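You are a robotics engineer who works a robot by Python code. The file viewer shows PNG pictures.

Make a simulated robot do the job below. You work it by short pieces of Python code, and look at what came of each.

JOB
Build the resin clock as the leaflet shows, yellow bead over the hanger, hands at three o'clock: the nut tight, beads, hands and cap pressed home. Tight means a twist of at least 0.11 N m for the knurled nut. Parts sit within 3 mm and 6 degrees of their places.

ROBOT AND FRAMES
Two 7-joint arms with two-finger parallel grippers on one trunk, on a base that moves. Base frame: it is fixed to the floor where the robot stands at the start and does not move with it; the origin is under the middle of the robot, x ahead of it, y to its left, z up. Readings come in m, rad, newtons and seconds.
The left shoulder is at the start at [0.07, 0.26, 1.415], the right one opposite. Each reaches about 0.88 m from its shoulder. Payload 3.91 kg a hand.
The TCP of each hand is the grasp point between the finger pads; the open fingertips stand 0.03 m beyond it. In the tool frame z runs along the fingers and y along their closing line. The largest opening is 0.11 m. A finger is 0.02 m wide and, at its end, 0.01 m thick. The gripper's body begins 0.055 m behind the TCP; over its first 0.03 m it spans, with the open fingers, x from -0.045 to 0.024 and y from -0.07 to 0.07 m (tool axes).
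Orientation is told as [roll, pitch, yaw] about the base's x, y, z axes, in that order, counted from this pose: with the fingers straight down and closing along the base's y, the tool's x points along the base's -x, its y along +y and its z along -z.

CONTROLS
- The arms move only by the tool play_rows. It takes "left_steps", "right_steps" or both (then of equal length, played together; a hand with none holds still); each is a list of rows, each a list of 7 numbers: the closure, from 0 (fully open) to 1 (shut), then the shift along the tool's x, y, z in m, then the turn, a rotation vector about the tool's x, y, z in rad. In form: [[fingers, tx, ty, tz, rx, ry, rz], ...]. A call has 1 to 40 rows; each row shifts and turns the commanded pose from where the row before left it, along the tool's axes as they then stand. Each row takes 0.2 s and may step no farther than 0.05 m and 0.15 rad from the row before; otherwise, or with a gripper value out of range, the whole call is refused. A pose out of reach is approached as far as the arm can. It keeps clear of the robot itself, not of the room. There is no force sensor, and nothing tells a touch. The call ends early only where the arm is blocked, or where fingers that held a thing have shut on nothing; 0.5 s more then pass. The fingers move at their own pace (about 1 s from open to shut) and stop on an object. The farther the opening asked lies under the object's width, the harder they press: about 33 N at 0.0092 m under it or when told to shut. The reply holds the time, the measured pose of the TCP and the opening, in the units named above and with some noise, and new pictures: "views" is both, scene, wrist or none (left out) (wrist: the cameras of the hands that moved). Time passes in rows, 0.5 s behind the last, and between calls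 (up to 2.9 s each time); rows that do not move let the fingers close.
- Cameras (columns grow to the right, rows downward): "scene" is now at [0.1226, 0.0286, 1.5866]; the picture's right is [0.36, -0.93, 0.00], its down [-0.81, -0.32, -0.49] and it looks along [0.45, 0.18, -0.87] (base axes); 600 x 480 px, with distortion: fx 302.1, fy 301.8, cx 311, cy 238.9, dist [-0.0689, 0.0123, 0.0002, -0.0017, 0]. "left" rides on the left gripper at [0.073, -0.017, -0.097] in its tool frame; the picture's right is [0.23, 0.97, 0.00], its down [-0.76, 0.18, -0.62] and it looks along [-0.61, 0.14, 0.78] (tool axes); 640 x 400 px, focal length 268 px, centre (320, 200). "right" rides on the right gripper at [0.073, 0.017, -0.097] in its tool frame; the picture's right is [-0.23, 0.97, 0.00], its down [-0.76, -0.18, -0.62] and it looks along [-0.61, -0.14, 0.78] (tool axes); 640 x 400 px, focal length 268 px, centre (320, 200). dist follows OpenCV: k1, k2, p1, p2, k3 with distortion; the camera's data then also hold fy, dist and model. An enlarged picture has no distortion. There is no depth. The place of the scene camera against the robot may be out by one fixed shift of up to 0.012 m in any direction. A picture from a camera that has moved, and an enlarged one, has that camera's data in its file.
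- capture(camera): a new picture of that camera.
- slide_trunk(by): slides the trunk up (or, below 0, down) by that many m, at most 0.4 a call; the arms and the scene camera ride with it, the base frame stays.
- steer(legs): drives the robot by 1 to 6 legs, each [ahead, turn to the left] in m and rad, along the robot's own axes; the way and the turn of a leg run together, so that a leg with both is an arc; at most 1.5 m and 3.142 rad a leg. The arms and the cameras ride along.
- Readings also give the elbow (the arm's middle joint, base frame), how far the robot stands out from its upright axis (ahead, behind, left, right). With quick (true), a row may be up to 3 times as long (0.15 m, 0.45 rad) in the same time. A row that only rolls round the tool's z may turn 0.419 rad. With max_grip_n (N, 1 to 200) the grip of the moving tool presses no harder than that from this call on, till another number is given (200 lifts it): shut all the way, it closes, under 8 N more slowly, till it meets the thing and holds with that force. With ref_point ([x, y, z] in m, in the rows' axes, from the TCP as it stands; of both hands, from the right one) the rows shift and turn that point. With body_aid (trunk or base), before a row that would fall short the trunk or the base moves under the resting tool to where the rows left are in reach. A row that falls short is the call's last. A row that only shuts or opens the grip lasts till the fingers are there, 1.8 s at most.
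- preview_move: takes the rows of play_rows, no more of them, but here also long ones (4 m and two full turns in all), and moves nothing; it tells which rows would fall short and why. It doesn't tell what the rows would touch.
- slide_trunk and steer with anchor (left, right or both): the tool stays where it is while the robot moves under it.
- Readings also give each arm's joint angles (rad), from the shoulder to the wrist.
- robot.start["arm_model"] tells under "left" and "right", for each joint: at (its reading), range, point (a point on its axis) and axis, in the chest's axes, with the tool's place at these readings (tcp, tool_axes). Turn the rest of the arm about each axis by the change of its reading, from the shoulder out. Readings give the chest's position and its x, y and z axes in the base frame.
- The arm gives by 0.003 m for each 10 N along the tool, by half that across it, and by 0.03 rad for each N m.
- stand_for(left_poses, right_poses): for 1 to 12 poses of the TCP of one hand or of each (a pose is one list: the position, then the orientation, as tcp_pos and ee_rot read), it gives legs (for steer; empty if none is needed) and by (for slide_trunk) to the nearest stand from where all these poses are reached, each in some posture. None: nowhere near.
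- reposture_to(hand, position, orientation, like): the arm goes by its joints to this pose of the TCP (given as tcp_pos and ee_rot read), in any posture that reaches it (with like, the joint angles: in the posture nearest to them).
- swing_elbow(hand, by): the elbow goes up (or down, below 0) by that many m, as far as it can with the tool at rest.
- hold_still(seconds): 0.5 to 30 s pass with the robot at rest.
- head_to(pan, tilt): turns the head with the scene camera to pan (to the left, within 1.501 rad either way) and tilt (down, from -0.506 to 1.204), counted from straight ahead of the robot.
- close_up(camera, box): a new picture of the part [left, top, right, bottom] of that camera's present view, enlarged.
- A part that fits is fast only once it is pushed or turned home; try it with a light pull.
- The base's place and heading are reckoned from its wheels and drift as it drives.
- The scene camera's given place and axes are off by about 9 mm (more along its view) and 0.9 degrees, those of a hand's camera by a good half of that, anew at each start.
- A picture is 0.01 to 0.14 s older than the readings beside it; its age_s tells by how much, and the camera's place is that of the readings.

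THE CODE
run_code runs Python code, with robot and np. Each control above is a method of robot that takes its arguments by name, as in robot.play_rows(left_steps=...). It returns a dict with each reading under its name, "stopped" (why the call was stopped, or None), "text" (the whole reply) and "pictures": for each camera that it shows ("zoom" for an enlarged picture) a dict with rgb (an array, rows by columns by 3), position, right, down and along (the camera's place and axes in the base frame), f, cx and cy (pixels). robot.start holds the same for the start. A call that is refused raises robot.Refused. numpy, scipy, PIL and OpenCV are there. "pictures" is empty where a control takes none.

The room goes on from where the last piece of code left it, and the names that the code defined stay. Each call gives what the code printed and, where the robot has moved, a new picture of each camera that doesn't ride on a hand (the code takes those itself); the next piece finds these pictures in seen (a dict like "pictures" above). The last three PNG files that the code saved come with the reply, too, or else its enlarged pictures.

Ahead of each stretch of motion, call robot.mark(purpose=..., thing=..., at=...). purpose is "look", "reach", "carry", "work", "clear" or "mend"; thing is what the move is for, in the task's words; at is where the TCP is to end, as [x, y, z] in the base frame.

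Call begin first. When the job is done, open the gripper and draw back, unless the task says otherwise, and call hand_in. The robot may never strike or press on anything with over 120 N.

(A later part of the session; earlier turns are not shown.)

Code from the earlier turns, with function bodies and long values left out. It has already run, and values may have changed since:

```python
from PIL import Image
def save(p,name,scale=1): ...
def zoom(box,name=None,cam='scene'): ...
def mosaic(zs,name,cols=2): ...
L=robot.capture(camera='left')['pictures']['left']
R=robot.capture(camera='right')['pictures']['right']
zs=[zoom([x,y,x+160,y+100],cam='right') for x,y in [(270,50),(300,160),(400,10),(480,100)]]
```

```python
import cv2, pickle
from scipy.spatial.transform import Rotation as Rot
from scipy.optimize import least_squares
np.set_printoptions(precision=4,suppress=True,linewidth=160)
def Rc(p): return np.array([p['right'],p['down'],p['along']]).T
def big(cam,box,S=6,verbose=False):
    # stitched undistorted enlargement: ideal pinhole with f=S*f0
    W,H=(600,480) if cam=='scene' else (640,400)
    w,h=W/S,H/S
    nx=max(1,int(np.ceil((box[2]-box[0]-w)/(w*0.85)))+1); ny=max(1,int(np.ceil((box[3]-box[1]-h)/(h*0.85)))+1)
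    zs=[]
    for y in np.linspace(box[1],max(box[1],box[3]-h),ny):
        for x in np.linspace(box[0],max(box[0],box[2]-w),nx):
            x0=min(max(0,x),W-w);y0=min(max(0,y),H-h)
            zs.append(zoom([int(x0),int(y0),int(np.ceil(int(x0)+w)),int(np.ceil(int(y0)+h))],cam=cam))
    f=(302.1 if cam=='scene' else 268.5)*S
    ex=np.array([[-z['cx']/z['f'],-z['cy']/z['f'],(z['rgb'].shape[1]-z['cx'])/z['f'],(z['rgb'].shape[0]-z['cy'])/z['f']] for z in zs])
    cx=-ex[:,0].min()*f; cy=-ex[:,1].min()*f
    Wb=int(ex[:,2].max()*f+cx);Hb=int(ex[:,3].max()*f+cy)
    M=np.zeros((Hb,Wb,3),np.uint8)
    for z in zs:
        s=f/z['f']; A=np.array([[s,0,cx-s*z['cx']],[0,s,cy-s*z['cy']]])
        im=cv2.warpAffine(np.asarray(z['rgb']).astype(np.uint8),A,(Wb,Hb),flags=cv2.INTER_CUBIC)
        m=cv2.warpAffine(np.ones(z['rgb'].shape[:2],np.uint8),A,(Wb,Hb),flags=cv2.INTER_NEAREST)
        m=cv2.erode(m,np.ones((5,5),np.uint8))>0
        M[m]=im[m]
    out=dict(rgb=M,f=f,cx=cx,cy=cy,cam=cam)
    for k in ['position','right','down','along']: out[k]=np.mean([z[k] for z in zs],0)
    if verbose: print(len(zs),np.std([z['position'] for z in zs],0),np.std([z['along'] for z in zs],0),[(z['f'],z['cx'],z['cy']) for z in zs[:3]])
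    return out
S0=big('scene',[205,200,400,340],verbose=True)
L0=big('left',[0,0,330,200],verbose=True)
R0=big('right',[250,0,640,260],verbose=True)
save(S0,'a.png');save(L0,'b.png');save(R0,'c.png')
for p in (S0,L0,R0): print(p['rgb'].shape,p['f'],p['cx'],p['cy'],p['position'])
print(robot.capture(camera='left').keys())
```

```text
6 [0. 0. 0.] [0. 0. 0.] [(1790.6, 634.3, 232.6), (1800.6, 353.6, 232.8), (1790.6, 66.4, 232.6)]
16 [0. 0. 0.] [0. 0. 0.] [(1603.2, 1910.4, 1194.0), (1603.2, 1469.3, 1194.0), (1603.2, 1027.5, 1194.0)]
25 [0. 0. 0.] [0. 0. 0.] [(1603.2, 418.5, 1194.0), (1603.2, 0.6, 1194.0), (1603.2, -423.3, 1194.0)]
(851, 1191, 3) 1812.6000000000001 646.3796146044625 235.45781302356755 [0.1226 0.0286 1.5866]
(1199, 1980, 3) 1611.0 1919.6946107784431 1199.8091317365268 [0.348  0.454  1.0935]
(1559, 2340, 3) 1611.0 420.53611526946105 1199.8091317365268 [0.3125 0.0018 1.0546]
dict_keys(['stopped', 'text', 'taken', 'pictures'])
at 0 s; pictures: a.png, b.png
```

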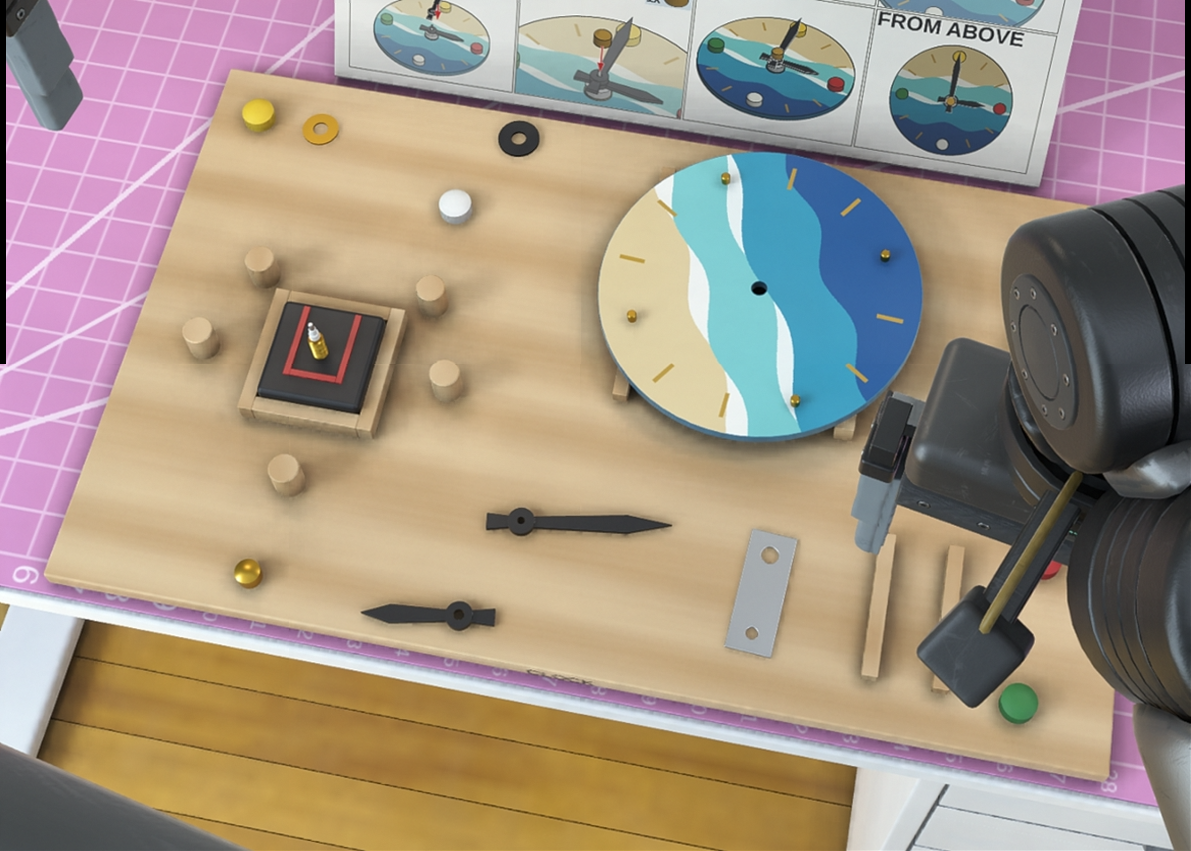

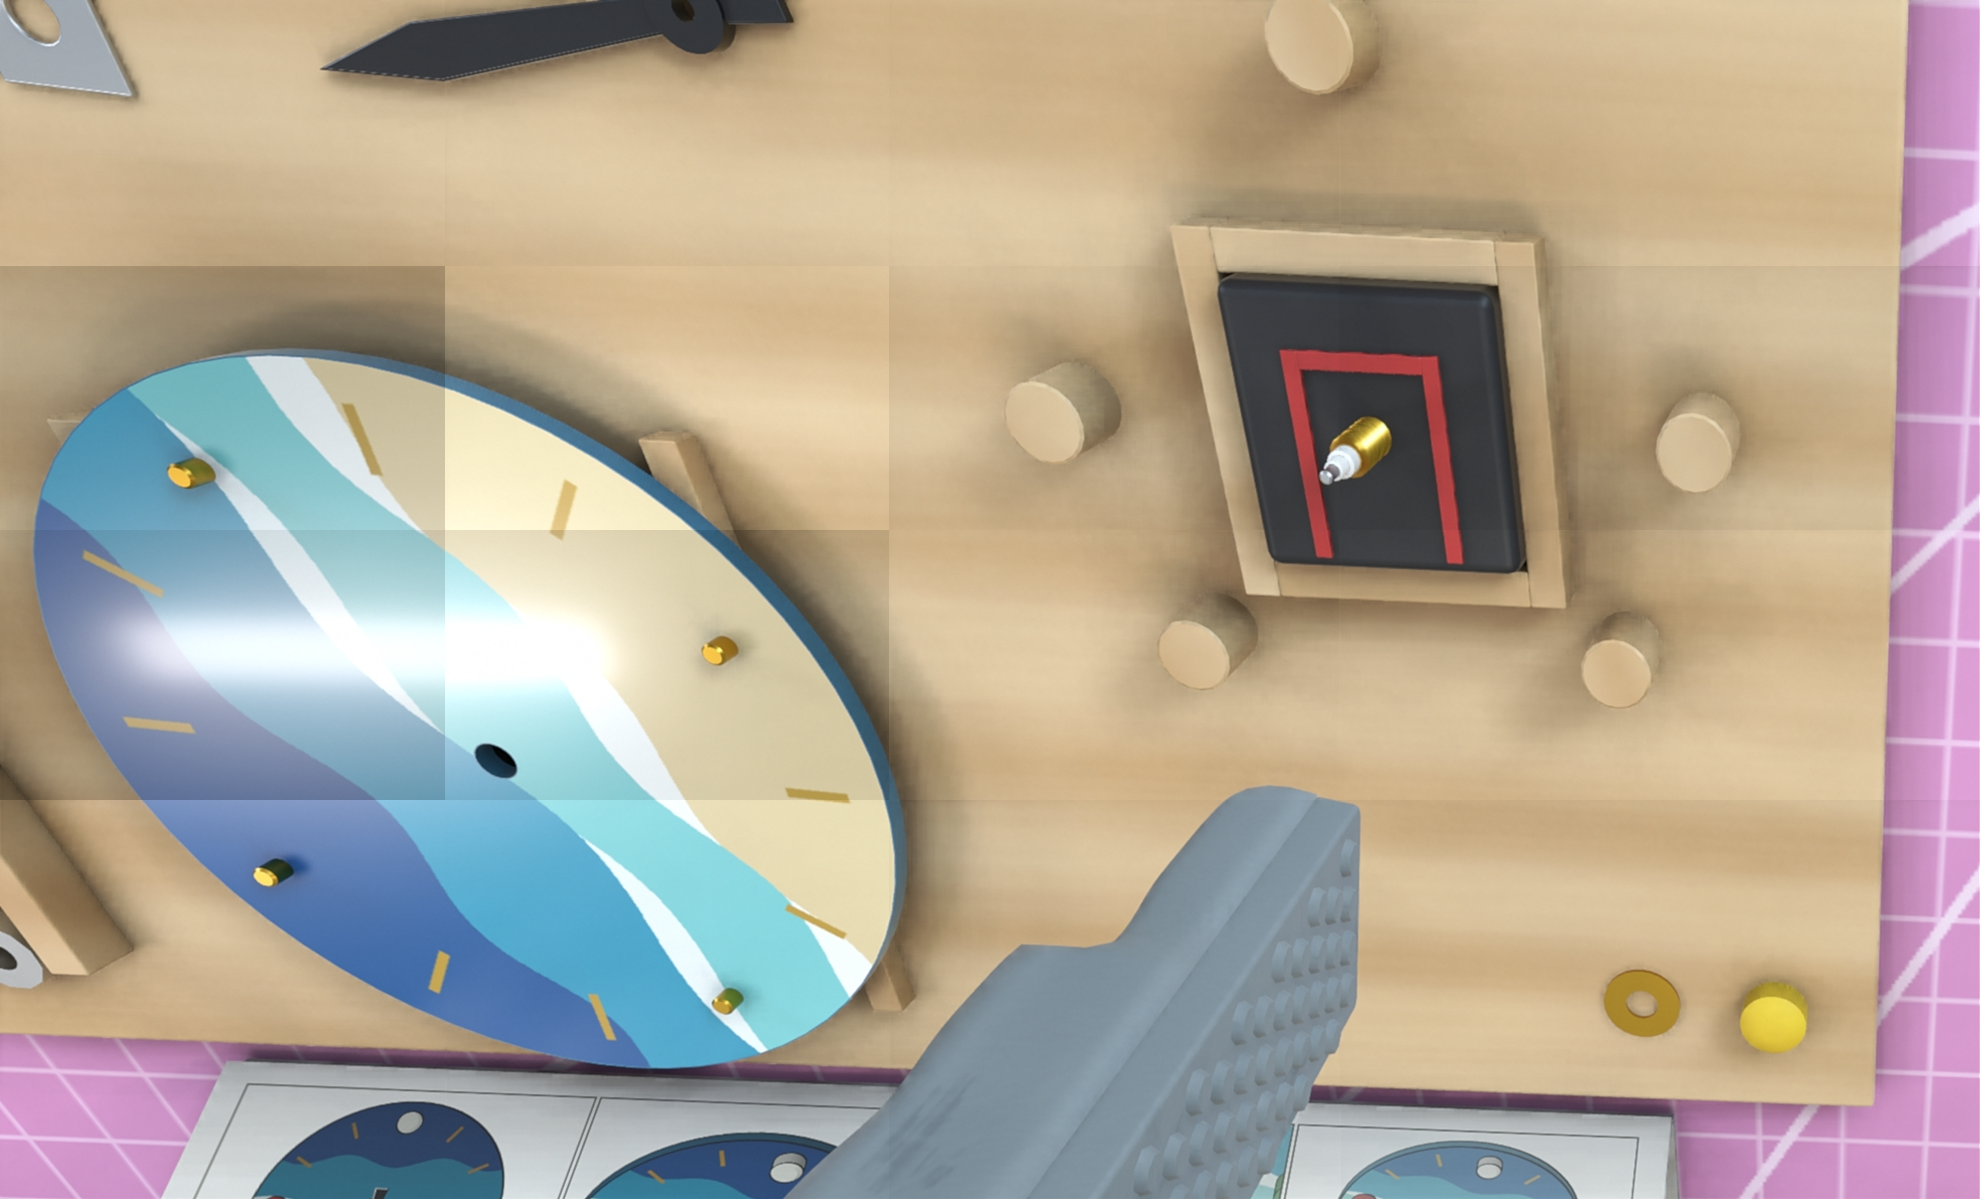

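View /workdir/runs/start0/c.png

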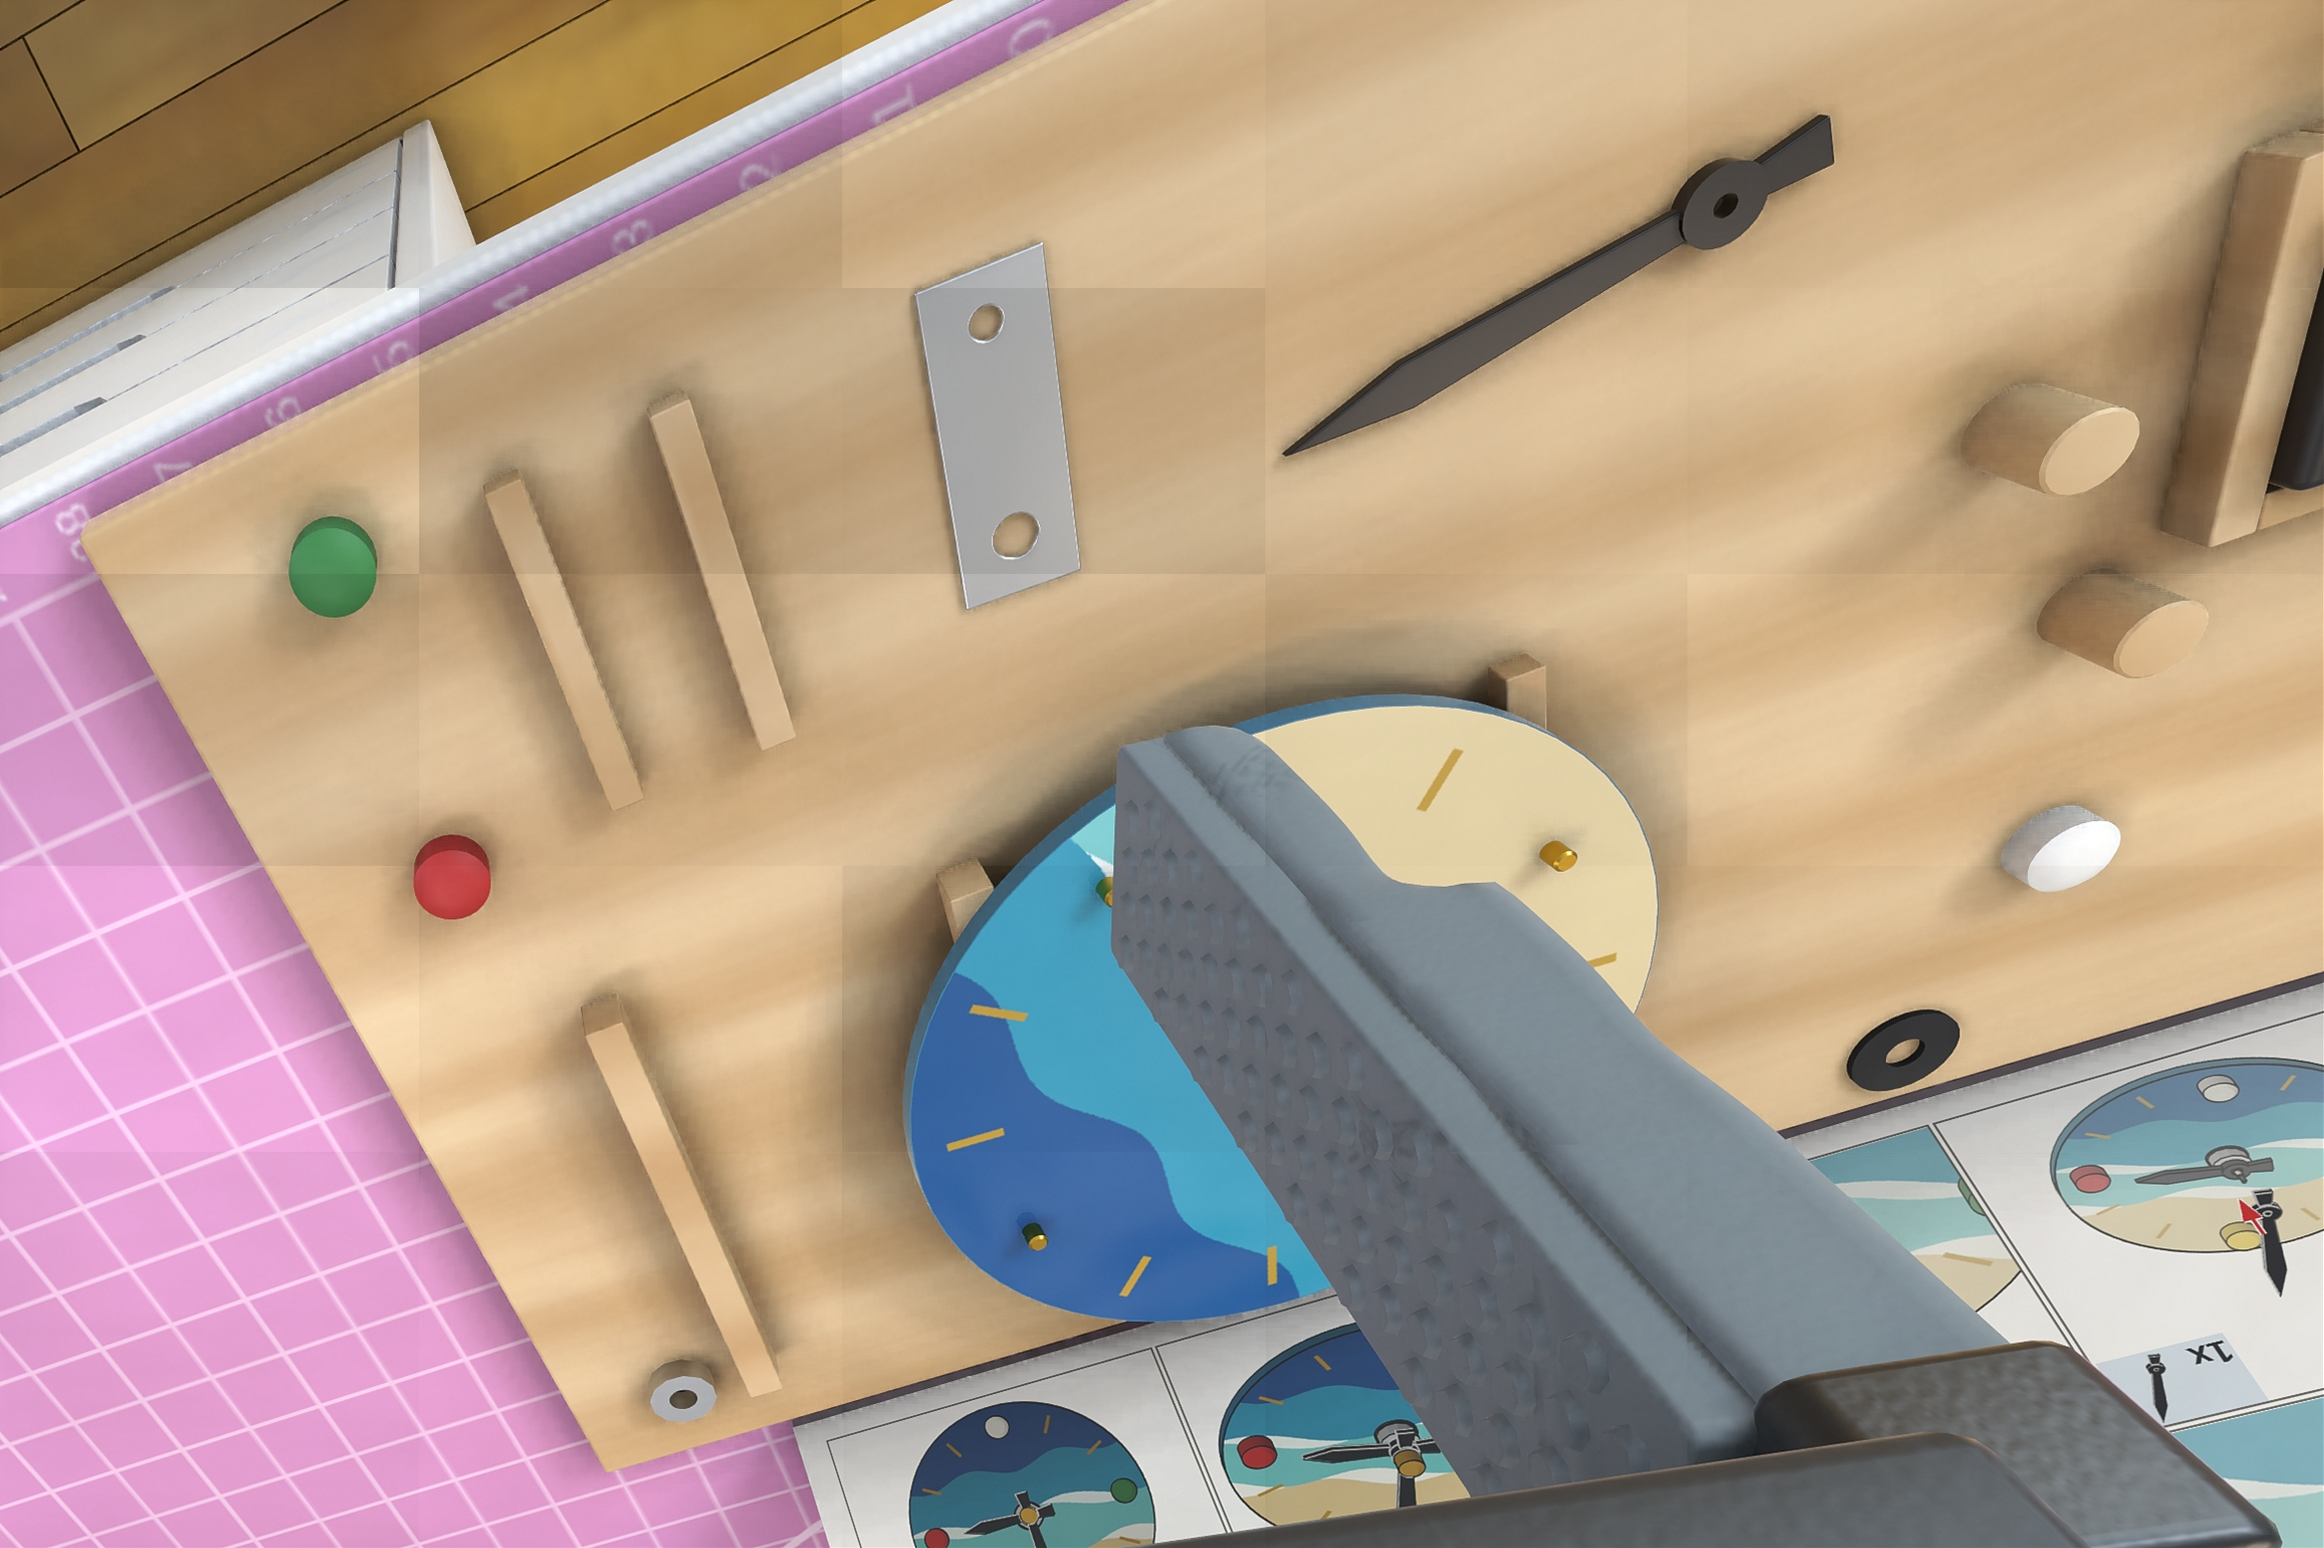

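```python
def proj(p,X):
    X=np.atleast_2d(X); c=(X-p['position'])@Rc(p)
    return np.squeeze(np.c_[p['cx']+p['f']*c[:,0]/c[:,2],p['cy']+p['f']*c[:,1]/c[:,2]])
def ray(p,uv):
    uv=np.atleast_2d(uv).astype(float); d=np.c_[(uv[:,0]-p['cx'])/p['f'],(uv[:,1]-p['cy'])/p['f'],np.ones(len(uv))]@Rc(p).T
    return np.squeeze(d/np.linalg.norm(d,axis=1)[:,None])
def onz(p,uv,z):
    d=np.atleast_2d(ray(p,uv)); t=(z-p['position'][2])/d[:,2]
    return np.squeeze(p['position']+d*t[:,None])
def tri(obs):
    A=np.zeros((3,3));b=np.zeros(3)
    for p,uv in obs:
        d=ray(p,uv);P=np.eye(3)-np.outer(d,d);A+=P;b+=P@p['position']
    X=np.linalg.solve(A,b)
    return X,[np.linalg.norm(np.cross(X-p['position'],ray(p,uv))) for p,uv in obs]
def corr(p,e):
    q=dict(p);R=Rot.from_matrix(Rc(p)).as_matrix(); q['position']=p['position']+R@e[:3]; R2=R@Rot.from_rotvec(e[3:6]).as_matrix()
    q['right'],q['down'],q['along']=R2.T; return q
O={'hg_big':dict(S=(769.5,554),R=(1022.5,539)),'hg_small':dict(S=(751.5,633),R=(993,325)),
'hg_c1':dict(S=(752,529),L=(132,96),R=(1087,573)),'hg_c2':dict(S=(797,538),R=(974,613)),
'hg_c3':dict(S=(771,657),R=(922,296)),'hg_c4':dict(S=(725,646),R=(1050,245)),
'min_tip':dict(S=(671,525),L=(321,69),R=(1292,458)),'min_hole':dict(S=(521,520),L=(683,8),R=(1738,207)),
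'rubber':dict(S=(518.5,138),R=(1918,1058)),'brass':dict(S=(320.5,128.5),L=(1641.5,1003)),
'bd_fl':dict(S=(230,69),L=(1874,1104)),'bd_nr':dict(S=(1107,777),R=(82,540)),
'dial_hole':dict(S=(759,288),L=(496,761)),
'peg_sand':dict(S=(631,314),L=(714,652),R=(1575,866)),'peg_blue':dict(S=(885.5,254),L=(266,877),R=(1045,1251)),
'peg_far':dict(S=(725.5,176),L=(724,1003)),'peg_near':dict(S=(795,399),L=(181,475)),
'tip':dict(S=(311,325),L=(1326,477)),
'post_l':dict(S=(198,333),L=(1694,452)),'post_fl':dict(S=(259,262),L=(1616,673)),'post_fr':dict(S=(430,290),L=(1194,654),R=(2178,643)),
'post_r':dict(S=(444,376),L=(1044,421),R=(2103,454)),'post_n':dict(S=(283,470),L=(1308,42)),
't1':dict(S=(632,259),L=(818,795)),'t11':dict(S=(663,373),L=(563,510),R=(1449,785)),'t10':dict(S=(724,405),L=(362,439)),
't8':dict(S=(857,373),L=(122,573),R=(1005,1020)),'t7':dict(S=(890,319),L=(159,725),R=(982,1147)),'t5':dict(S=(850,207),L=(439,972),R=(1143,1285)),
't4':dict(S=(792,179),L=(602,1017),R=(1281,1274)),'t2':dict(S=(666,208),L=(816,921)),
'red_nl':dict(S=(284,374),L=(1438,357)),'red_nr':dict(S=(343,383),L=(1280,350)),
'red_fl':dict(S=(308,306),L=(1455,563)),'red_fr':dict(S=(358,316),L=(1324,557)),
'yellow':dict(S=(258,111),L=(1773,1023)),'white':dict(S=(455,203),R=(2088,861)),'green':dict(S=(1019,701),R=(335,578)),
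'rail1n':dict(S=(870,677),R=(674,410)),'rail1f':dict(S=(888,535),R=(784,749)),
'drailL_n':dict(S=(618,392),L=(662,440),R=(1537,676)),'drailR_n':dict(S=(844,432),R=(978,901)),
}
def BA0():
    cams={'S':S0,'L':L0,'R':R0};names=list(O)
    X0=np.array([tri([(cams[c],uv) for c,uv in O[n].items()])[0] for n in names])
    def res(x):
        cs={c:corr(cams[c],x[6*i:6*i+6]) for i,c in enumerate('SLR')};X=x[18:].reshape(-1,3);r=[]
        for n,P in zip(names,X):
            for c,uv in O[n].items(): r+=list((proj(cs[c],P)-uv)/1.0)
        r+=list(x[:3]/0.007)+list(x[3:6]/0.009)+list(x[6:9]/0.003)+list(x[9:12]/0.005)+list(x[12:15]/0.003)+list(x[15:18]/0.005)
        return np.array(r)
    s=least_squares(res,np.r_[np.zeros(18),X0.ravel()],loss='soft_l1',x_scale=0.001)
    print(np.sqrt(np.mean(s.fun**2)));print(s.x[:18].reshape(3,6))
    return s.x[:18].reshape(3,6),dict(zip(names,s.x[18:].reshape(-1,3))),dict(zip(names,X0))
E0,P0,Pn=BA0()
for n in P0: print(n,P0[n],Pn[n])
```

```text
0.5585484326055878
[[-0.0021 -0.0117 -0.0048  0.0072 -0.0122 -0.0015]
 [-0.0009 -0.0009 -0.0022  0.006   0.0005 -0.0024]
 [ 0.001  -0.0005  0.0031 -0.0053 -0.0041  0.0063]]
hg_big [0.4421 0.0998 0.7082] [0.4033 0.0761 0.7945]
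hg_small [0.3998 0.094  0.7101] [0.373  0.0741 0.7793]
hg_c1 [0.4522 0.1128 0.7084] [0.4506 0.1064 0.6995]
hg_c2 [0.4551 0.0896 0.7086] [0.4101 0.0662 0.8051]
hg_c3 [0.3913 0.0807 0.7121] [0.3662 0.0629 0.7794]
hg_c4 [0.3884 0.1039 0.712 ] [0.3655 0.0842 0.7716]
min_tip [0.4383 0.1518 0.7095] [0.4362 0.146  0.7014]
min_hole [0.4111 0.2248 0.7125] [0.4086 0.2193 0.7055]
rubber [0.6263 0.321  0.7094] [0.5863 0.2852 0.7508]
brass [0.5899 0.4308 0.7102] [0.6089 0.4282 0.6676]
bd_fl [0.6088 0.5008 0.7091] [0.6312 0.5038 0.6629]
bd_nr [ 0.3978 -0.0894  0.7048] [ 0.4304 -0.1288  0.554 ]
dial_hole [0.5769 0.1551 0.7252] [0.5847 0.1397 0.7004]
peg_sand [0.5354 0.2132 0.7273] [0.5331 0.2078 0.7219]
peg_blue [0.6179 0.0974 0.7332] [0.6165 0.0913 0.7271]
peg_far [0.6345 0.1962 0.7284] [0.6446 0.1824 0.704 ]
peg_near [0.5186 0.1144 0.7317] [0.5238 0.0978 0.7079]
tip [0.4538 0.3584 0.7597] [0.4633 0.3507 0.7204]
post_l [0.4409 0.4254 0.7275] [0.4534 0.4246 0.6727]
post_fl [0.4916 0.415  0.7289] [0.5066 0.4123 0.6791]
post_fr [0.5097 0.3207 0.7286] [0.5062 0.3149 0.7245]
post_r [0.4663 0.2919 0.7283] [0.463  0.2864 0.723 ]
post_n [0.387  0.3459 0.7289] [0.3914 0.3375 0.687 ]
t1 [0.5702 0.2269 0.7218] [0.5797 0.2133 0.6936]
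t11 [0.5111 0.1853 0.7233] [0.5091 0.1797 0.7171]
t10 [0.5048 0.1485 0.7248] [0.5104 0.1325 0.699 ]
t8 [0.5465 0.0895 0.7279] [0.5456 0.0831 0.7204]
t7 [0.5834 0.0833 0.7284] [0.5825 0.0769 0.7214]
t5 [0.6423 0.125  0.7272] [0.6405 0.1194 0.7218]
t4 [0.6486 0.1617 0.7257] [0.6462 0.1561 0.7209]
t2 [0.6065 0.221  0.7232] [0.6166 0.2075 0.6965]
red_nl [0.4353 0.3714 0.7268] [0.4447 0.3649 0.6816]
red_nr [0.4415 0.3397 0.7268] [0.4501 0.3309 0.6864]
red_fl [0.4757 0.3774 0.7281] [0.488  0.3714 0.6838]
red_fr [0.4808 0.3495 0.7287] [0.4915 0.3412 0.6882]
yellow [0.5837 0.4671 0.7169] [0.6049 0.468  0.6706]
white [0.5694 0.3348 0.716 ] [0.5354 0.2985 0.7556]
green [ 0.4143 -0.039   0.7158] [ 0.5694 -0.1048  0.1839]
rail1n [0.398  0.0323 0.7198] [0.3643 0.0202 0.8134]
rail1f [0.4707 0.0462 0.7196] [0.4038 0.0286 0.8573]
drailL_n [0.4941 0.2043 0.715 ] [0.4923 0.199  0.7088]
drailR_n [0.5129 0.0841 0.7279] [0.4603 0.0634 0.812 ]
at 0 s; pictures: none, as the robot has not moved
```

```python
Sc,Lc,Rcam=corr(S0,E0[0]),corr(L0,E0[1]),corr(R0,E0[2])
zb=0.708
def height(p,uv_bot,uv_top,z0):
    B=onz(p,uv_bot,z0); hs=np.linspace(0,0.06,601)
    e=np.linalg.norm(proj(p,B+np.outer(hs,[0,0,1]))-uv_top,axis=1); return B,hs[e.argmin()],e.min()
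print('right rail',height(Lc,(133,949),(88,974),zb))
print('left rail',height(Lc,(914,998),(901,1010),zb))
print('left rail n',height(Rcam,(1499,668),(1518,681),zb))
print('mid rail n',height(Rcam,(943,878),(957,907),zb))
print('right rail n',height(Rcam,(585,1012),(589,1045),zb))
print('short rail n',height(Rcam,(651,404),(656,417),zb))
print('frame',height(Rcam,(2178,532),(2226,550),zb))
for n,uv in dict(cap=(247,571),hourhub=(459,613),hourtip=(361,613),bd_nl=(45,578),tab1=(0,600),tab2=(1191,830)).items(): print(n,onz(Sc,uv,zb))
for n,uv in dict(nut=(687,1400),red=(455,880),green=(335,568),bd_fr=(612,1481),railR_f=(770,1402),rail2n=(506,480),rail2f=(630,800),leaflet_r=(800,1433)).items(): print(n,onz(Rcam,uv,zb))
print('leaflet',onz(Sc,(335,76),0.70),onz(Sc,(1040,187),0.70))
z=zoom([170,280,470,480],'a.png'); Zs=corr(z,E0[0]); print(z['f'],z['cx'],z['cy'],z['rgb'].shape)
z2=zoom([0,0,320,200],'b.png',cam='right');Zr=corr(z2,E0[2])
z3=zoom([0,40,250,240],'c.png')
```

```text
right rail (array([0.6694, 0.029 , 0.708 ]), np.float64(0.0136), np.float64(0.38193642445839354))
left rail (array([0.6365, 0.2337, 0.708 ]), np.float64(0.0068), np.float64(1.1528920812105132))
left rail n (array([0.494 , 0.2001, 0.708 ]), np.float64(0.007699999999999999), np.float64(0.33935707770186774))
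mid rail n (array([0.517 , 0.0812, 0.708 ]), np.float64(0.013799999999999998), np.float64(1.493995761388005))
right rail n (array([ 0.5338, -0.0073,  0.708 ]), np.float64(0.014899999999999998), np.float64(1.0049201314254836))
short rail n (array([0.3989, 0.0292, 0.708 ]), np.float64(0.009999999999999998), np.float64(1.0074163517390333))
frame (array([0.4963, 0.3312, 0.708 ]), np.float64(0.0113), np.float64(0.9164401470823991))
cap [0.3363 0.345  0.708 ]
hourhub [0.356  0.2349 0.708 ]
hourtip [0.3378 0.281  0.708 ]
bd_nl [0.295  0.4394 0.708 ]
tab1 [0.2765 0.4547 0.708 ]
tab2 [ 0.3874 -0.1322  0.708 ]
nut [ 0.6778 -0.0009  0.708 ]
red [ 0.4906 -0.0309  0.708 ]
green [ 0.4146 -0.0394  0.708 ]
bd_fr [ 0.7088 -0.029   0.708 ]
railR_f [0.6846 0.0236 0.708 ]
rail2n [ 0.406  -0.0013  0.708 ]
rail2f [0.4802 0.0124 0.708 ]
leaflet_r [0.7005 0.0313 0.708 ]
leaflet [0.632  0.4443 0.7   ] [0.7107 0.0306 0.7   ]
570.1 279.8 -31.1 (479, 600, 3)
at 0 s; pictures: a.png, b.png, c.png
```

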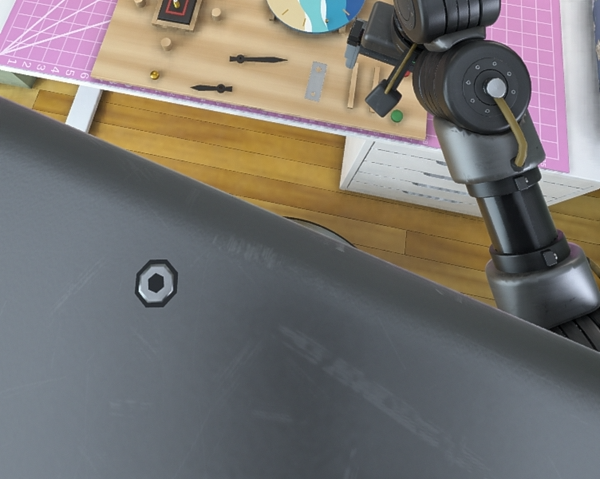

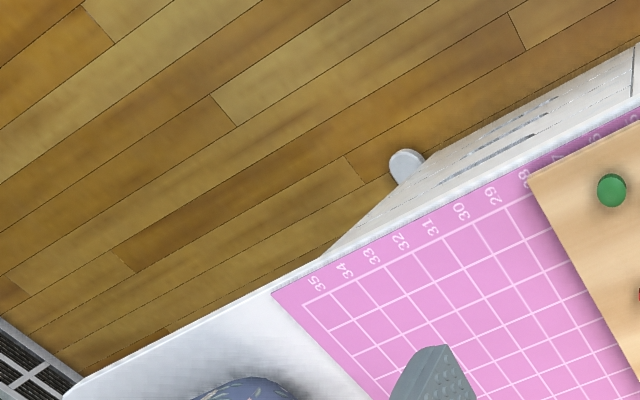

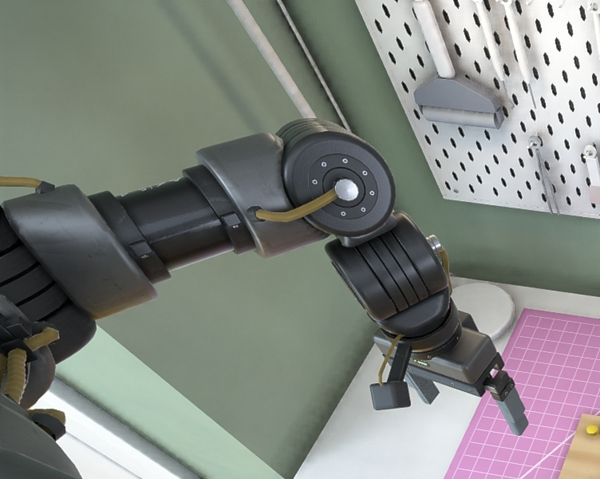

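```python
print('drawer',onz(Zs,(340,189),0),onz(Zs,(346,137),0.67),onz(Zs,(480,215),0))
for zz in (0.0,0.15,0.3): print('base',onz(Zs,[(285,218),(320,226),(355,247)],zz))
print('foot',onz(Zs,(88,132),0.03),onz(Zs,(100,92),0.03))
print('table edge',onz(Zs,(100,89),0.695),onz(Zs,(420,145),0.695))
AM=robot.start['arm_model']
class Arm:
    def __init__(s,m):
        s.at=np.array(m['at']);s.rng=np.array(m['range']);s.pt=np.array(m['point']);s.ax=np.array(m['axis']);s.ax/=np.linalg.norm(s.ax,axis=1)[:,None]
        s.tcp=np.array(m['tcp']);s.R=np.array(m['tool_axes']).T
    def fk(s,q,full=False):
        R=np.eye(3);t=np.zeros(3);P=[];A=[]
        for i in range(7):
            P.append(R@s.pt[i]+t);A.append(R@s.ax[i])
            Ri=cv2.Rodrigues(s.ax[i]*(q[i]-s.at[i]))[0]
            t=R@(s.pt[i]-Ri@s.pt[i])+t;R=R@Ri
        p=R@s.tcp+t
        return (p,R@s.R,np.array(P),np.array(A)) if full else (p,R@s.R)
    def ik(s,p,R,q0,it=60,center=0.0):
        q=np.array(q0,float)
        for k in range(it):
            p1,R1,P,A=s.fk(q,True)
            e=np.r_[p-p1,0.3*cv2.Rodrigues(R@R1.T)[0].ravel()]
            J=np.r_[np.cross(A,p1-P).T,0.3*A.T]
            if np.linalg.norm(e)<1e-5 and (center==0 or k>it-15): break
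            w=np.ones(7)
            for rep in range(3):
                Jw=J*w;Ji=Jw.T@np.linalg.inv(Jw@Jw.T+1e-5*np.eye(6));dq=Ji@e
                if center and k<it-15:
                    u=(q-s.rng.mean(1))/(np.diff(s.rng,axis=1).ravel()/2); g=-center*u**5*w
                    dq+=g-Ji@(Jw@g)
                bad=((q+dq<s.rng[:,0])&(q<=s.rng[:,0]+1e-6))|((q+dq>s.rng[:,1])&(q>=s.rng[:,1]-1e-6))
                if not (bad&(w>0)).any(): break
                w[bad]=0
            dq*=min(1,0.4/max(1e-9,np.abs(dq).max()));q=np.clip(q+dq,s.rng[:,0],s.rng[:,1])
        p1,R1=s.fk(q)
        return q,np.linalg.norm(np.r_[p-p1,0.3*cv2.Rodrigues(R@R1.T)[0].ravel()])
    def margin(s,q): return np.minimum(q-s.rng[:,0],s.rng[:,1]-q)
ARM={h:Arm(AM[h]) for h in ('left','right')}
Rdown=np.diag([-1.,1,-1])
def Rof(rpy): return Rot.from_euler('xyz',rpy).as_matrix()@Rdown
def rpyof(R): return Rot.from_matrix(R@Rdown.T).as_euler('xyz')
def Rz(a): return Rot.from_euler('z',a).as_matrix()
rad=np.radians;deg=np.degrees
def Ryaw(d): return Rof([0,0,rad(d)])
for h in ARM:
    p,R,P,A=ARM[h].fk(np.zeros(7),True);print(h,p,'\n',np.c_[P,A])
zt=0.738
lp=[[0.42,0.097,zt,0,0,0.14],[0.626,0.321,zt,0,0,0.2],[0.584,0.467,zt,0,0,0.2],[0.336,0.345,zt,0,0,0.2],[0.454,0.358,0.78,0,0,0.2]]
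rp=[[0.678,0,zt,0,0,1.76],[0.414,-0.04,zt,0,0,0.2],[0.618,0.097,0.76,0,0,2.18],[0.384,0.345,0.77,0,0,0.2],[0.454,0.358,0.78,0,0,0.2]]
print(robot.stand_for(left_poses=lp,right_poses=rp))
```

```text
drawer [ 0.4022 -0.0121  0.    ] [0.3655 0.0234 0.67  ] [ 0.4753 -0.3676  0.    ]
base [[ 0.283   0.097   0.    ]
 [ 0.2985  0.0067  0.    ]
 [ 0.2855 -0.0915  0.    ]]
base [[ 0.2685  0.091   0.15  ]
 [ 0.2826  0.0092  0.15  ]
 [ 0.2708 -0.0798  0.15  ]]
base [[ 0.2541  0.085   0.3   ]
 [ 0.2667  0.0117  0.3   ]
 [ 0.2561 -0.068   0.3   ]]
foot [0.2827 0.674  0.03  ] [0.3921 0.7011 0.03  ]
table edge [0.2849 0.4202 0.695 ] [ 0.3896 -0.0863  0.695 ]
left [ 0.07    0.2599 -0.8779] 
 [[ 0.0698  0.1874  0.0001  0.     -1.     -0.0002]
 [ 0.0698  0.2598  0.0001  1.     -0.0001  0.0001]
 [ 0.0698  0.2598 -0.1134 -0.0002 -0.0002  1.    ]
 [ 0.1009  0.2598 -0.3783  0.0001 -1.     -0.0002]
 [ 0.0699  0.2599 -0.6104  1.      0.0001  0.0002]
 [ 0.0699  0.2598 -0.6879  0.0002 -1.     -0.0002]
 [ 0.0699  0.2599 -0.7429 -0.0002 -0.0001  1.    ]]
right [ 0.07   -0.2602 -0.8779] 
 [[ 0.0698 -0.1881  0.      0.     -1.     -0.0002]
 [ 0.0698 -0.2605 -0.     -1.     -0.     -0.0002]
 [ 0.0699 -0.2605 -0.1135  0.0002  0.0003 -1.    ]
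 [ 0.101  -0.2604 -0.3783  0.0001 -1.     -0.0002]
 [ 0.07   -0.2603 -0.6103 -1.      0.     -0.0002]
 [ 0.07   -0.2603 -0.6879  0.0001 -1.     -0.0002]
 [ 0.07   -0.2603 -0.7429  0.      0.0002 -1.    ]]
{'stopped': None, 'text': 'legs: [[0.0, 0.785], [0.2121, 0.0], [0.0, -0.524]]\nby: -0.8', 'legs': [[0.0, 0.785], [0.2121, 0.0], [0.0, -0.524]], 'by': -0.8, 'pictures': {}}
at 0 s; pictures: scene
```

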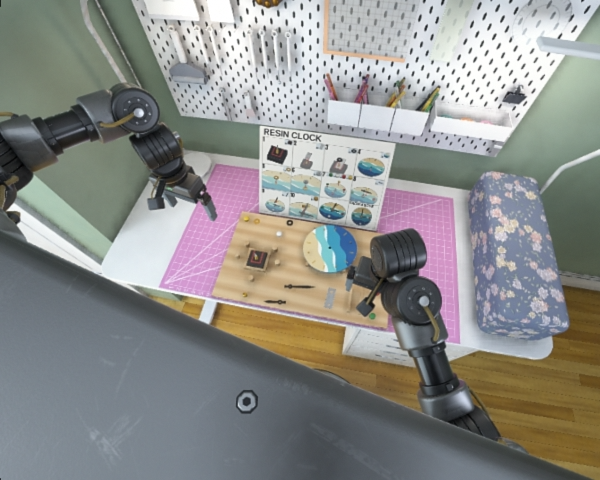

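```python
import time
t0=time.time()
a=ARM['left']
seeds=[np.array([0.6,0.3,-0.5,1.0,-0.5,-1.4,0]),np.array([1.0,0.0,-0.8,0.6,-0.5,-1.4,0]),a.at]
for H in (1.25,1.18,1.11):
    print('H',H)
    for dx in (0.2,0.3,0.4,0.5,0.55):
        row=[]
        for dy in (0.1,0,-0.1,-0.2,-0.3,-0.4,-0.45):
            best=-1
            for sd in seeds[:2]:
                q,e=a.ik(np.array([0.07+dx,0.26+dy,0.77-H]),Rdown,sd,center=0.3,it=50)
                if e<1e-3: best=max(best,a.margin(q)[:6].min())
            row.append(best)
        print(dx,np.round(row,2))
print(time.time()-t0)
```

```text
H 1.25
0.2 [0.07 0.09 0.07 0.05 0.06 0.13 0.02]
0.3 [ 0.04  0.04  0.04  0.06  0.11  0.05 -1.  ]
0.4 [ 0.1   0.09  0.1   0.14  0.14 -1.   -1.  ]
0.5 [ 0.23  0.21  0.23  0.2   0.09 -1.   -1.  ]
0.55 [ 0.4   0.34  0.32  0.22 -1.   -1.   -1.  ]
H 1.18
0.2 [-1 -1 -1 -1 -1 -1 -1]
0.3 [-1. -1. -1. -1. -1.  0. -1.]
0.4 [-1. -1. -1. -1.  0. -1. -1.]
0.5 [ 0.03  0.01  0.03  0.09  0.05 -1.   -1.  ]
0.55 [ 0.13  0.11  0.14  0.17  0.05 -1.   -1.  ]
H 1.11
0.2 [-1 -1 -1 -1 -1 -1 -1]
0.3 [-1 -1 -1 -1 -1 -1 -1]
0.4 [-1 -1 -1 -1 -1 -1 -1]
0.5 [-1.   -1.   -1.   -1.    0.01 -1.   -1.  ]
0.55 [-1.   -1.   -1.    0.02  0.01 -1.   -1.  ]
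2.267038106918335
at 0 s; pictures: none, as the robot has not moved
```

```python
seeds=[np.array([0.6,0.3,-0.5,1.0,-0.5,-1.4,0]),np.array([0.6,0.0,0,1.0,0,-1.7,0]),a.at,np.array([1.2,1.3,-1.5,1.5,-1.2,0.3,0])]
def bestik(h,p,R,sds=None):
    a=ARM[h];best=(-1,None)
    for sd in (sds or seeds):
        q,e=a.ik(p,R,sd,center=0.3,it=50)
        if e<1e-3 and a.margin(q)[:6].min()>best[0]: best=(a.margin(q)[:6].min(),q)
    return best
for H in (1.40,1.35,1.30,1.27):
    print('H',H)
    for dx in (0.2,0.3,0.35,0.4,0.45,0.5,0.55):
        print(dx,np.round([bestik('left',np.array([0.07+dx,0.26+dy,0.77-H]),Rdown)[0] for dy in (0.1,0,-0.1,-0.2,-0.3,-0.35,-0.4,-0.45)],2))
for dx,dy in ((0.3,0),(0.35,-0.15),(0.45,0),(0.3,-0.35),(0.4,-0.3)):
    m,q=bestik('left',np.array([0.07+dx,0.26+dy,0.77-1.3]),Rdown);print(dx,dy,q,a.fk(q,True)[2][3])
```

```text
H 1.4
0.2 [ 0.66  0.47  0.56  0.51  0.36  0.25  0.13 -1.  ]
0.3 [ 0.52  0.46  0.45  0.39  0.29  0.17  0.02 -1.  ]
0.35 [ 0.53  0.48  0.44  0.39  0.24  0.1  -1.   -1.  ]
0.4 [ 0.59  0.5   0.43  0.42  0.16 -1.   -1.   -1.  ]
0.45 [ 0.62  0.51  0.46  0.32 -1.   -1.   -1.   -1.  ]
0.5 [ 0.55  0.5   0.4  -1.   -1.   -1.   -1.   -1.  ]
0.55 [-1 -1 -1 -1 -1 -1 -1 -1]
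H 1.35
0.2 [0.52 0.42 0.4  0.37 0.36 0.26 0.14 0.01]
0.3 [ 0.42  0.37  0.37  0.38  0.25  0.17  0.06 -1.  ]
0.35 [ 0.4   0.38  0.38  0.32  0.26  0.14  0.01 -1.  ]
0.4 [ 0.43  0.41  0.36  0.29  0.21  0.08 -1.   -1.  ]
0.45 [ 0.51  0.45  0.37  0.32  0.13 -1.   -1.   -1.  ]
0.5 [ 0.61  0.49  0.38  0.28 -1.   -1.   -1.   -1.  ]
0.55 [ 0.46  0.47  0.34 -1.   -1.   -1.   -1.   -1.  ]
H 1.3
0.2 [0.41 0.26 0.24 0.21 0.22 0.25 0.15 0.02]
0.3 [ 0.35  0.26  0.21  0.22  0.26  0.16  0.06 -1.  ]
0.35 [ 0.34  0.27  0.22  0.25  0.2   0.11  0.01 -1.  ]
0.4 [ 0.33  0.27  0.25  0.28  0.15  0.09 -1.   -1.  ]
0.45 [ 0.32  0.29  0.31  0.24  0.16  0.04 -1.   -1.  ]
0.5 [ 0.42  0.38  0.33  0.26  0.08 -1.   -1.   -1.  ]
0.55 [ 0.61  0.47  0.43  0.22 -1.   -1.   -1.   -1.  ]
H 1.27
0.2 [0.36 0.24 0.14 0.11 0.12 0.15 0.15 0.02]
0.3 [ 0.32  0.25  0.18  0.12  0.17  0.17  0.06 -1.  ]
0.35 [ 0.31  0.25  0.19  0.15  0.21  0.11  0.01 -1.  ]
0.4 [ 0.3   0.25  0.2   0.2   0.15  0.09 -1.   -1.  ]
0.45 [ 0.3   0.25  0.21  0.24  0.14  0.05 -1.   -1.  ]
0.5 [ 0.3   0.28  0.29  0.21  0.11 -1.   -1.   -1.  ]
0.55 [ 0.47  0.41  0.33  0.25 -1.   -1.   -1.   -1.  ]
0.3 0 [ 0.9186  0.6975 -1.6261  1.8324 -1.2021 -0.5959  2.6057] [ 0.3151  0.4792 -0.1893]
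0.35 -0.15 [ 0.0974 -0.046  -0.3922  1.6685 -0.0249 -1.7763  0.419 ] [ 0.1351  0.2306 -0.3728]
0.45 0 [ 0.2942  0.0038 -0.0205  1.4182  0.0677 -1.7128 -0.0486] [ 0.2093  0.2606 -0.353 ]
0.3 -0.35 [ 0.2217 -0.2419 -0.8814  1.3712  0.1655 -1.6989  0.7407] [ 0.1686  0.146  -0.3484]
0.4 -0.3 [ 0.367  -0.2555 -0.5502  1.189  -0.2145 -1.6342  0.8149] [ 0.2244  0.1485 -0.3283]
at 0 s; pictures: none, as the robot has not moved
```

```python
st=robot.start
CMD={h:[np.array(AM[h]['tcp'])+[0,0,1.4155],Rdown.copy()] for h in ARM}
def relrow(p0,R0,p1,R1,g): return [float(g)]+list(map(float,R0.T@(np.array(p1)-p0)))+list(map(float,Rot.from_matrix(R0.T@R1).as_rotvec()))
def prev(h,poses):
    p,R=CMD[h];rows=[]
    for p1,R1 in poses:
        rows.append(relrow(p,R,p1,R1,0));p,R=np.array(p1),R1
    return robot.preview_move(**{h+'_steps':rows})
dz=0.095
for dx,dy in ((0.3,0.34),(0.3,0.38),(0.3,0.41),(0.35,0.38)):
    r=prev('right',[([0.07+dx,-0.26+dy,0.80+dz],Rdown),([0.07+dx,-0.26+dy,0.765+dz],Rdown)]);print(dx,dy,r['text'])
for dx,dy in ((0.40,0.33),(0.40,0.36),(0.5,0.25),(0.2,0.22)):
    r=prev('left',[([0.07+dx,0.26-dy,0.80+dz],Rdown),([0.07+dx,0.26-dy,0.74+dz],Rdown)]);print(dx,dy,r['text'])
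print(r)
```

```text
0.3 0.34 right hand would fall short: row 1, 2 (row 1: the arm would meet the robot's body; short by 0.058 m and 0.0 rad; another posture of the arm reaches the last pose; with body_aid the robot looks for a place from which the rows are in reach)
0.3 0.38 right hand would fall short: row 1, 2 (row 1: the arm would meet the robot's body; short by 0.1 m and 0.0 rad; the last pose is in reach with the trunk moved by -0.05 m; with body_aid the robot looks for a place from which the rows are in reach)
0.3 0.41 right hand would fall short: row 1, 2 (row 1: the arm would meet the robot's body; short by 0.122 m and 0.0 rad; the last pose is in reach with the trunk moved by -0.2 m; with body_aid the robot looks for a place from which the rows are in reach)
0.35 0.38 right hand would fall short: row 1, 2 (row 1: the arm would meet the robot's body; short by 0.105 m and 0.0 rad; the last pose is in reach with the trunk moved by -0.05 m; with body_aid the robot looks for a place from which the rows are in reach)
0.4 0.33 left hand would fall short: row 1, 2 (row 1: the arm would meet the other arm; short by 0.092 m and 0.0 rad; the last pose is in reach with the trunk moved by -0.1 m; with body_aid the robot looks for a place from which the rows are in reach)
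0.4 0.36 left hand would fall short: row 1, 2 (row 1: the arm would meet the other arm; short by 0.123 m and 0.0 rad; the last pose is in reach with the trunk moved by -0.1 m; with body_aid the robot looks for a place from which the rows are in reach)
0.5 0.25 every row is in reach
0.2 0.22 left hand would fall short: row 1, 2 (row 1: joint 5, 7 at its end (1 is at the shoulder); short by 0.187 m and 0.0 rad; another posture of the arm reaches the last pose; with body_aid the robot looks for a place from which the rows are in reach)
{'stopped': None, 'text': 'left hand would fall short: row 1, 2 (row 1: joint 5, 7 at its end (1 is at the shoulder); short by 0.187 m and 0.0 rad; another posture of the arm reaches the last pose; with body_aid the robot looks for a place from which the rows are in reach)', 'left hand would fall short': 'row 1, 2 (row 1: joint 5, 7 at its end (1 is at the shoulder); short by 0.187 m and 0.0 rad; another posture of the arm reaches the last pose; with body_aid the robot looks for a place from which the rows are in reach)', 'pictures': {}}
at 0 s; pictures: scene
```

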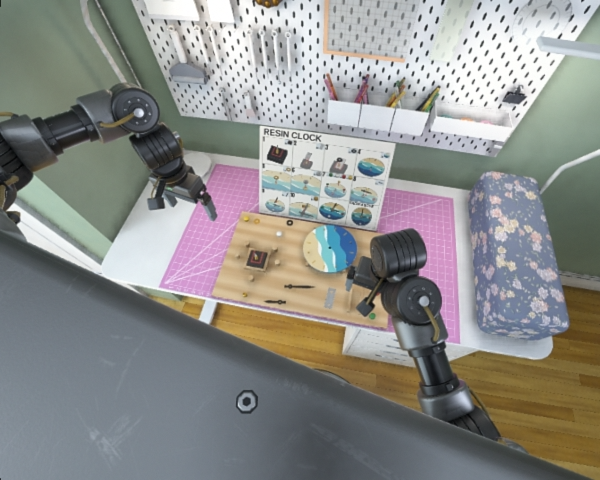

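```python
import re
t0=time.time()
def code(t):
    if t.startswith('every'): return ' ok '
    if 'another posture' in t: return ' po '
    m=re.search(r'trunk moved by (-?[\d.]+)',t)
    return m.group(1)[:5].rjust(4) if m else ' -- '
for H in (1.35,1.29,1.23):
    print('H',H,'dy .24 .28 .31 .34 .37 .40')
    for dx in (0.2,0.3,0.4,0.45,0.5):
        print(dx,[code(prev('right',[([0.07+dx,-0.26+dy,0.77+1.4155-H],Rdown)])['text']) for dy in (0.24,0.28,0.31,0.34,0.37,0.40)])
print(time.time()-t0)
```

```text
H 1.35 dy .24 .28 .31 .34 .37 .40
0.2 [' ok ', ' ok ', ' ok ', ' ok ', '-0.15', '-0.6']
0.3 [' ok ', ' ok ', ' po ', ' po ', '-0.05', '-0.2']
0.4 [' po ', ' po ', ' po ', '-0.05', '-0.1', '-0.25']
0.45 [' po ', '-0.05', '-0.1', '-0.1', '-0.2', '-0.15']
0.5 [' po ', '-0.15', '-0.15', '-0.25', '-0.15', '-0.3']
H 1.29 dy .24 .28 .31 .34 .37 .40
0.2 [' ok ', ' ok ', ' ok ', ' ok ', '-0.1', '-0.55']
0.3 [' ok ', ' ok ', ' po ', ' po ', ' po ', '-0.15']
0.4 [' po ', ' po ', ' po ', ' po ', '-0.05', '-0.2']
0.45 [' po ', ' po ', ' po ', '-0.05', '-0.15', ' -- ']
0.5 [' po ', ' po ', '-0.1', '-0.15', '-0.15', '-0.15']
H 1.23 dy .24 .28 .31 .34 .37 .40
0.2 [' po ', ' po ', ' ok ', ' ok ', '-0.05', '-0.45']
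0.3 [' ok ', ' ok ', ' po ', '-0.05', '-0.05', '-0.1']
0.4 [' ok ', ' po ', ' po ', ' po ', ' po ', '-0.1']
0.45 [' ok ', ' po ', ' po ', ' po ', '-0.05', ' -- ']
0.5 [' po ', ' po ', '-0.05', '-0.1', ' -- ', '-0.15']
22.68717312812805
at 0 s; pictures: scene
```

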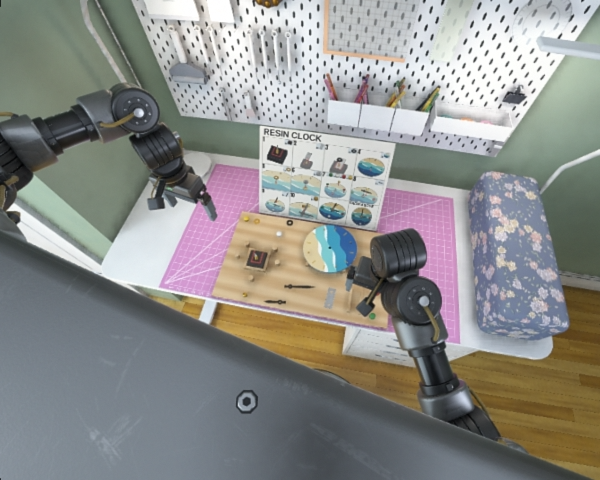

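```python
a=ARM['right'];p0=CMD['right'][0]
for tgt in ([0.37,0.08,0.895],[0.37,0.12,0.895],[0.42,0.12,0.895],[0.47,0.05,0.895],[0.52,0.05,0.95],[0.57,0.03,0.95],[0.27,0.14,0.895],[0.32,0.12,0.895],[0.32,0.12,0.84],[0.5,0.05,0.84]):
    t=prev('right',[(tgt,Rdown)])['text'];m=re.search(r'row 1: (.*?); short by ([\d.]+)',t)
    if not m: print(tgt,t);continue
    d=np.array(tgt)-p0;Lg=np.linalg.norm(d);pe=p0+d*(1-float(m.group(2))/Lg);q=a.at.copy()
    for s in np.linspace(0,1,20): q,e=a.ik(p0+(pe-p0)*s-[0,0,1.4155],Rdown,q)
    print(m.group(1),pe,q,a.fk(q,True)[2][3])
```

```text
the arm would meet the robot's body [0.3782 0.0315 0.9258] [ 0.1808 -0.1565 -0.7634  1.628   0.0463 -1.8666  0.7318] [ 0.1586 -0.1802 -0.3603]
the arm would meet the robot's body [0.3809 0.0293 0.9357] [ 0.1875 -0.1588 -0.7549  1.6514  0.0452 -1.8965  0.7253] [ 0.1611 -0.1796 -0.3595]
the arm would meet the robot's body [0.3968 0.0265 0.9369] [ 0.2121 -0.1709 -0.7214  1.6178  0.045  -1.8895  0.6951] [ 0.1705 -0.1758 -0.3561]
the arm would meet the robot's body [0.4209 0.0113 0.9307] [ 0.2371 -0.171  -0.6554  1.5689  0.0418 -1.8604  0.634 ] [ 0.1807 -0.1774 -0.3534]
the arm would meet the robot's body [0.442  0.0116 0.9534] [ 0.2902 -0.1966 -0.62    1.5579  0.0419 -1.907   0.6068] [ 0.1993 -0.1688 -0.3449]
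the arm would meet the robot's body [0.4565 0.0017 0.9536] [ 0.3103 -0.1957 -0.5813  1.5336  0.0396 -1.899   0.5722] [ 0.2069 -0.1701 -0.3423]
the arm would meet the robot's body [0.3282 0.062  0.9255] [ 0.1398 -0.1554 -0.9064  1.6683  0.0502 -1.8769  0.8678] [ 0.1404 -0.1777 -0.3637]
the arm would meet the robot's body [0.3529 0.0525 0.9253] [ 0.1639 -0.164  -0.8432  1.6364  0.05   -1.8678  0.8072] [ 0.1506 -0.1757 -0.3611]
the arm would meet the robot's body [0.3572 0.0437 0.9051] [ 0.1531 -0.1487 -0.8222  1.5956  0.051  -1.8088  0.7828] [ 0.1473 -0.1819 -0.3632]
the arm would meet the robot's body [0.4228 0.0052 0.9187] [ 0.2293 -0.1621 -0.6422  1.546   0.0403 -1.8262  0.6205] [ 0.1783 -0.181  -0.355 ]
at 0 s; pictures: scene
```

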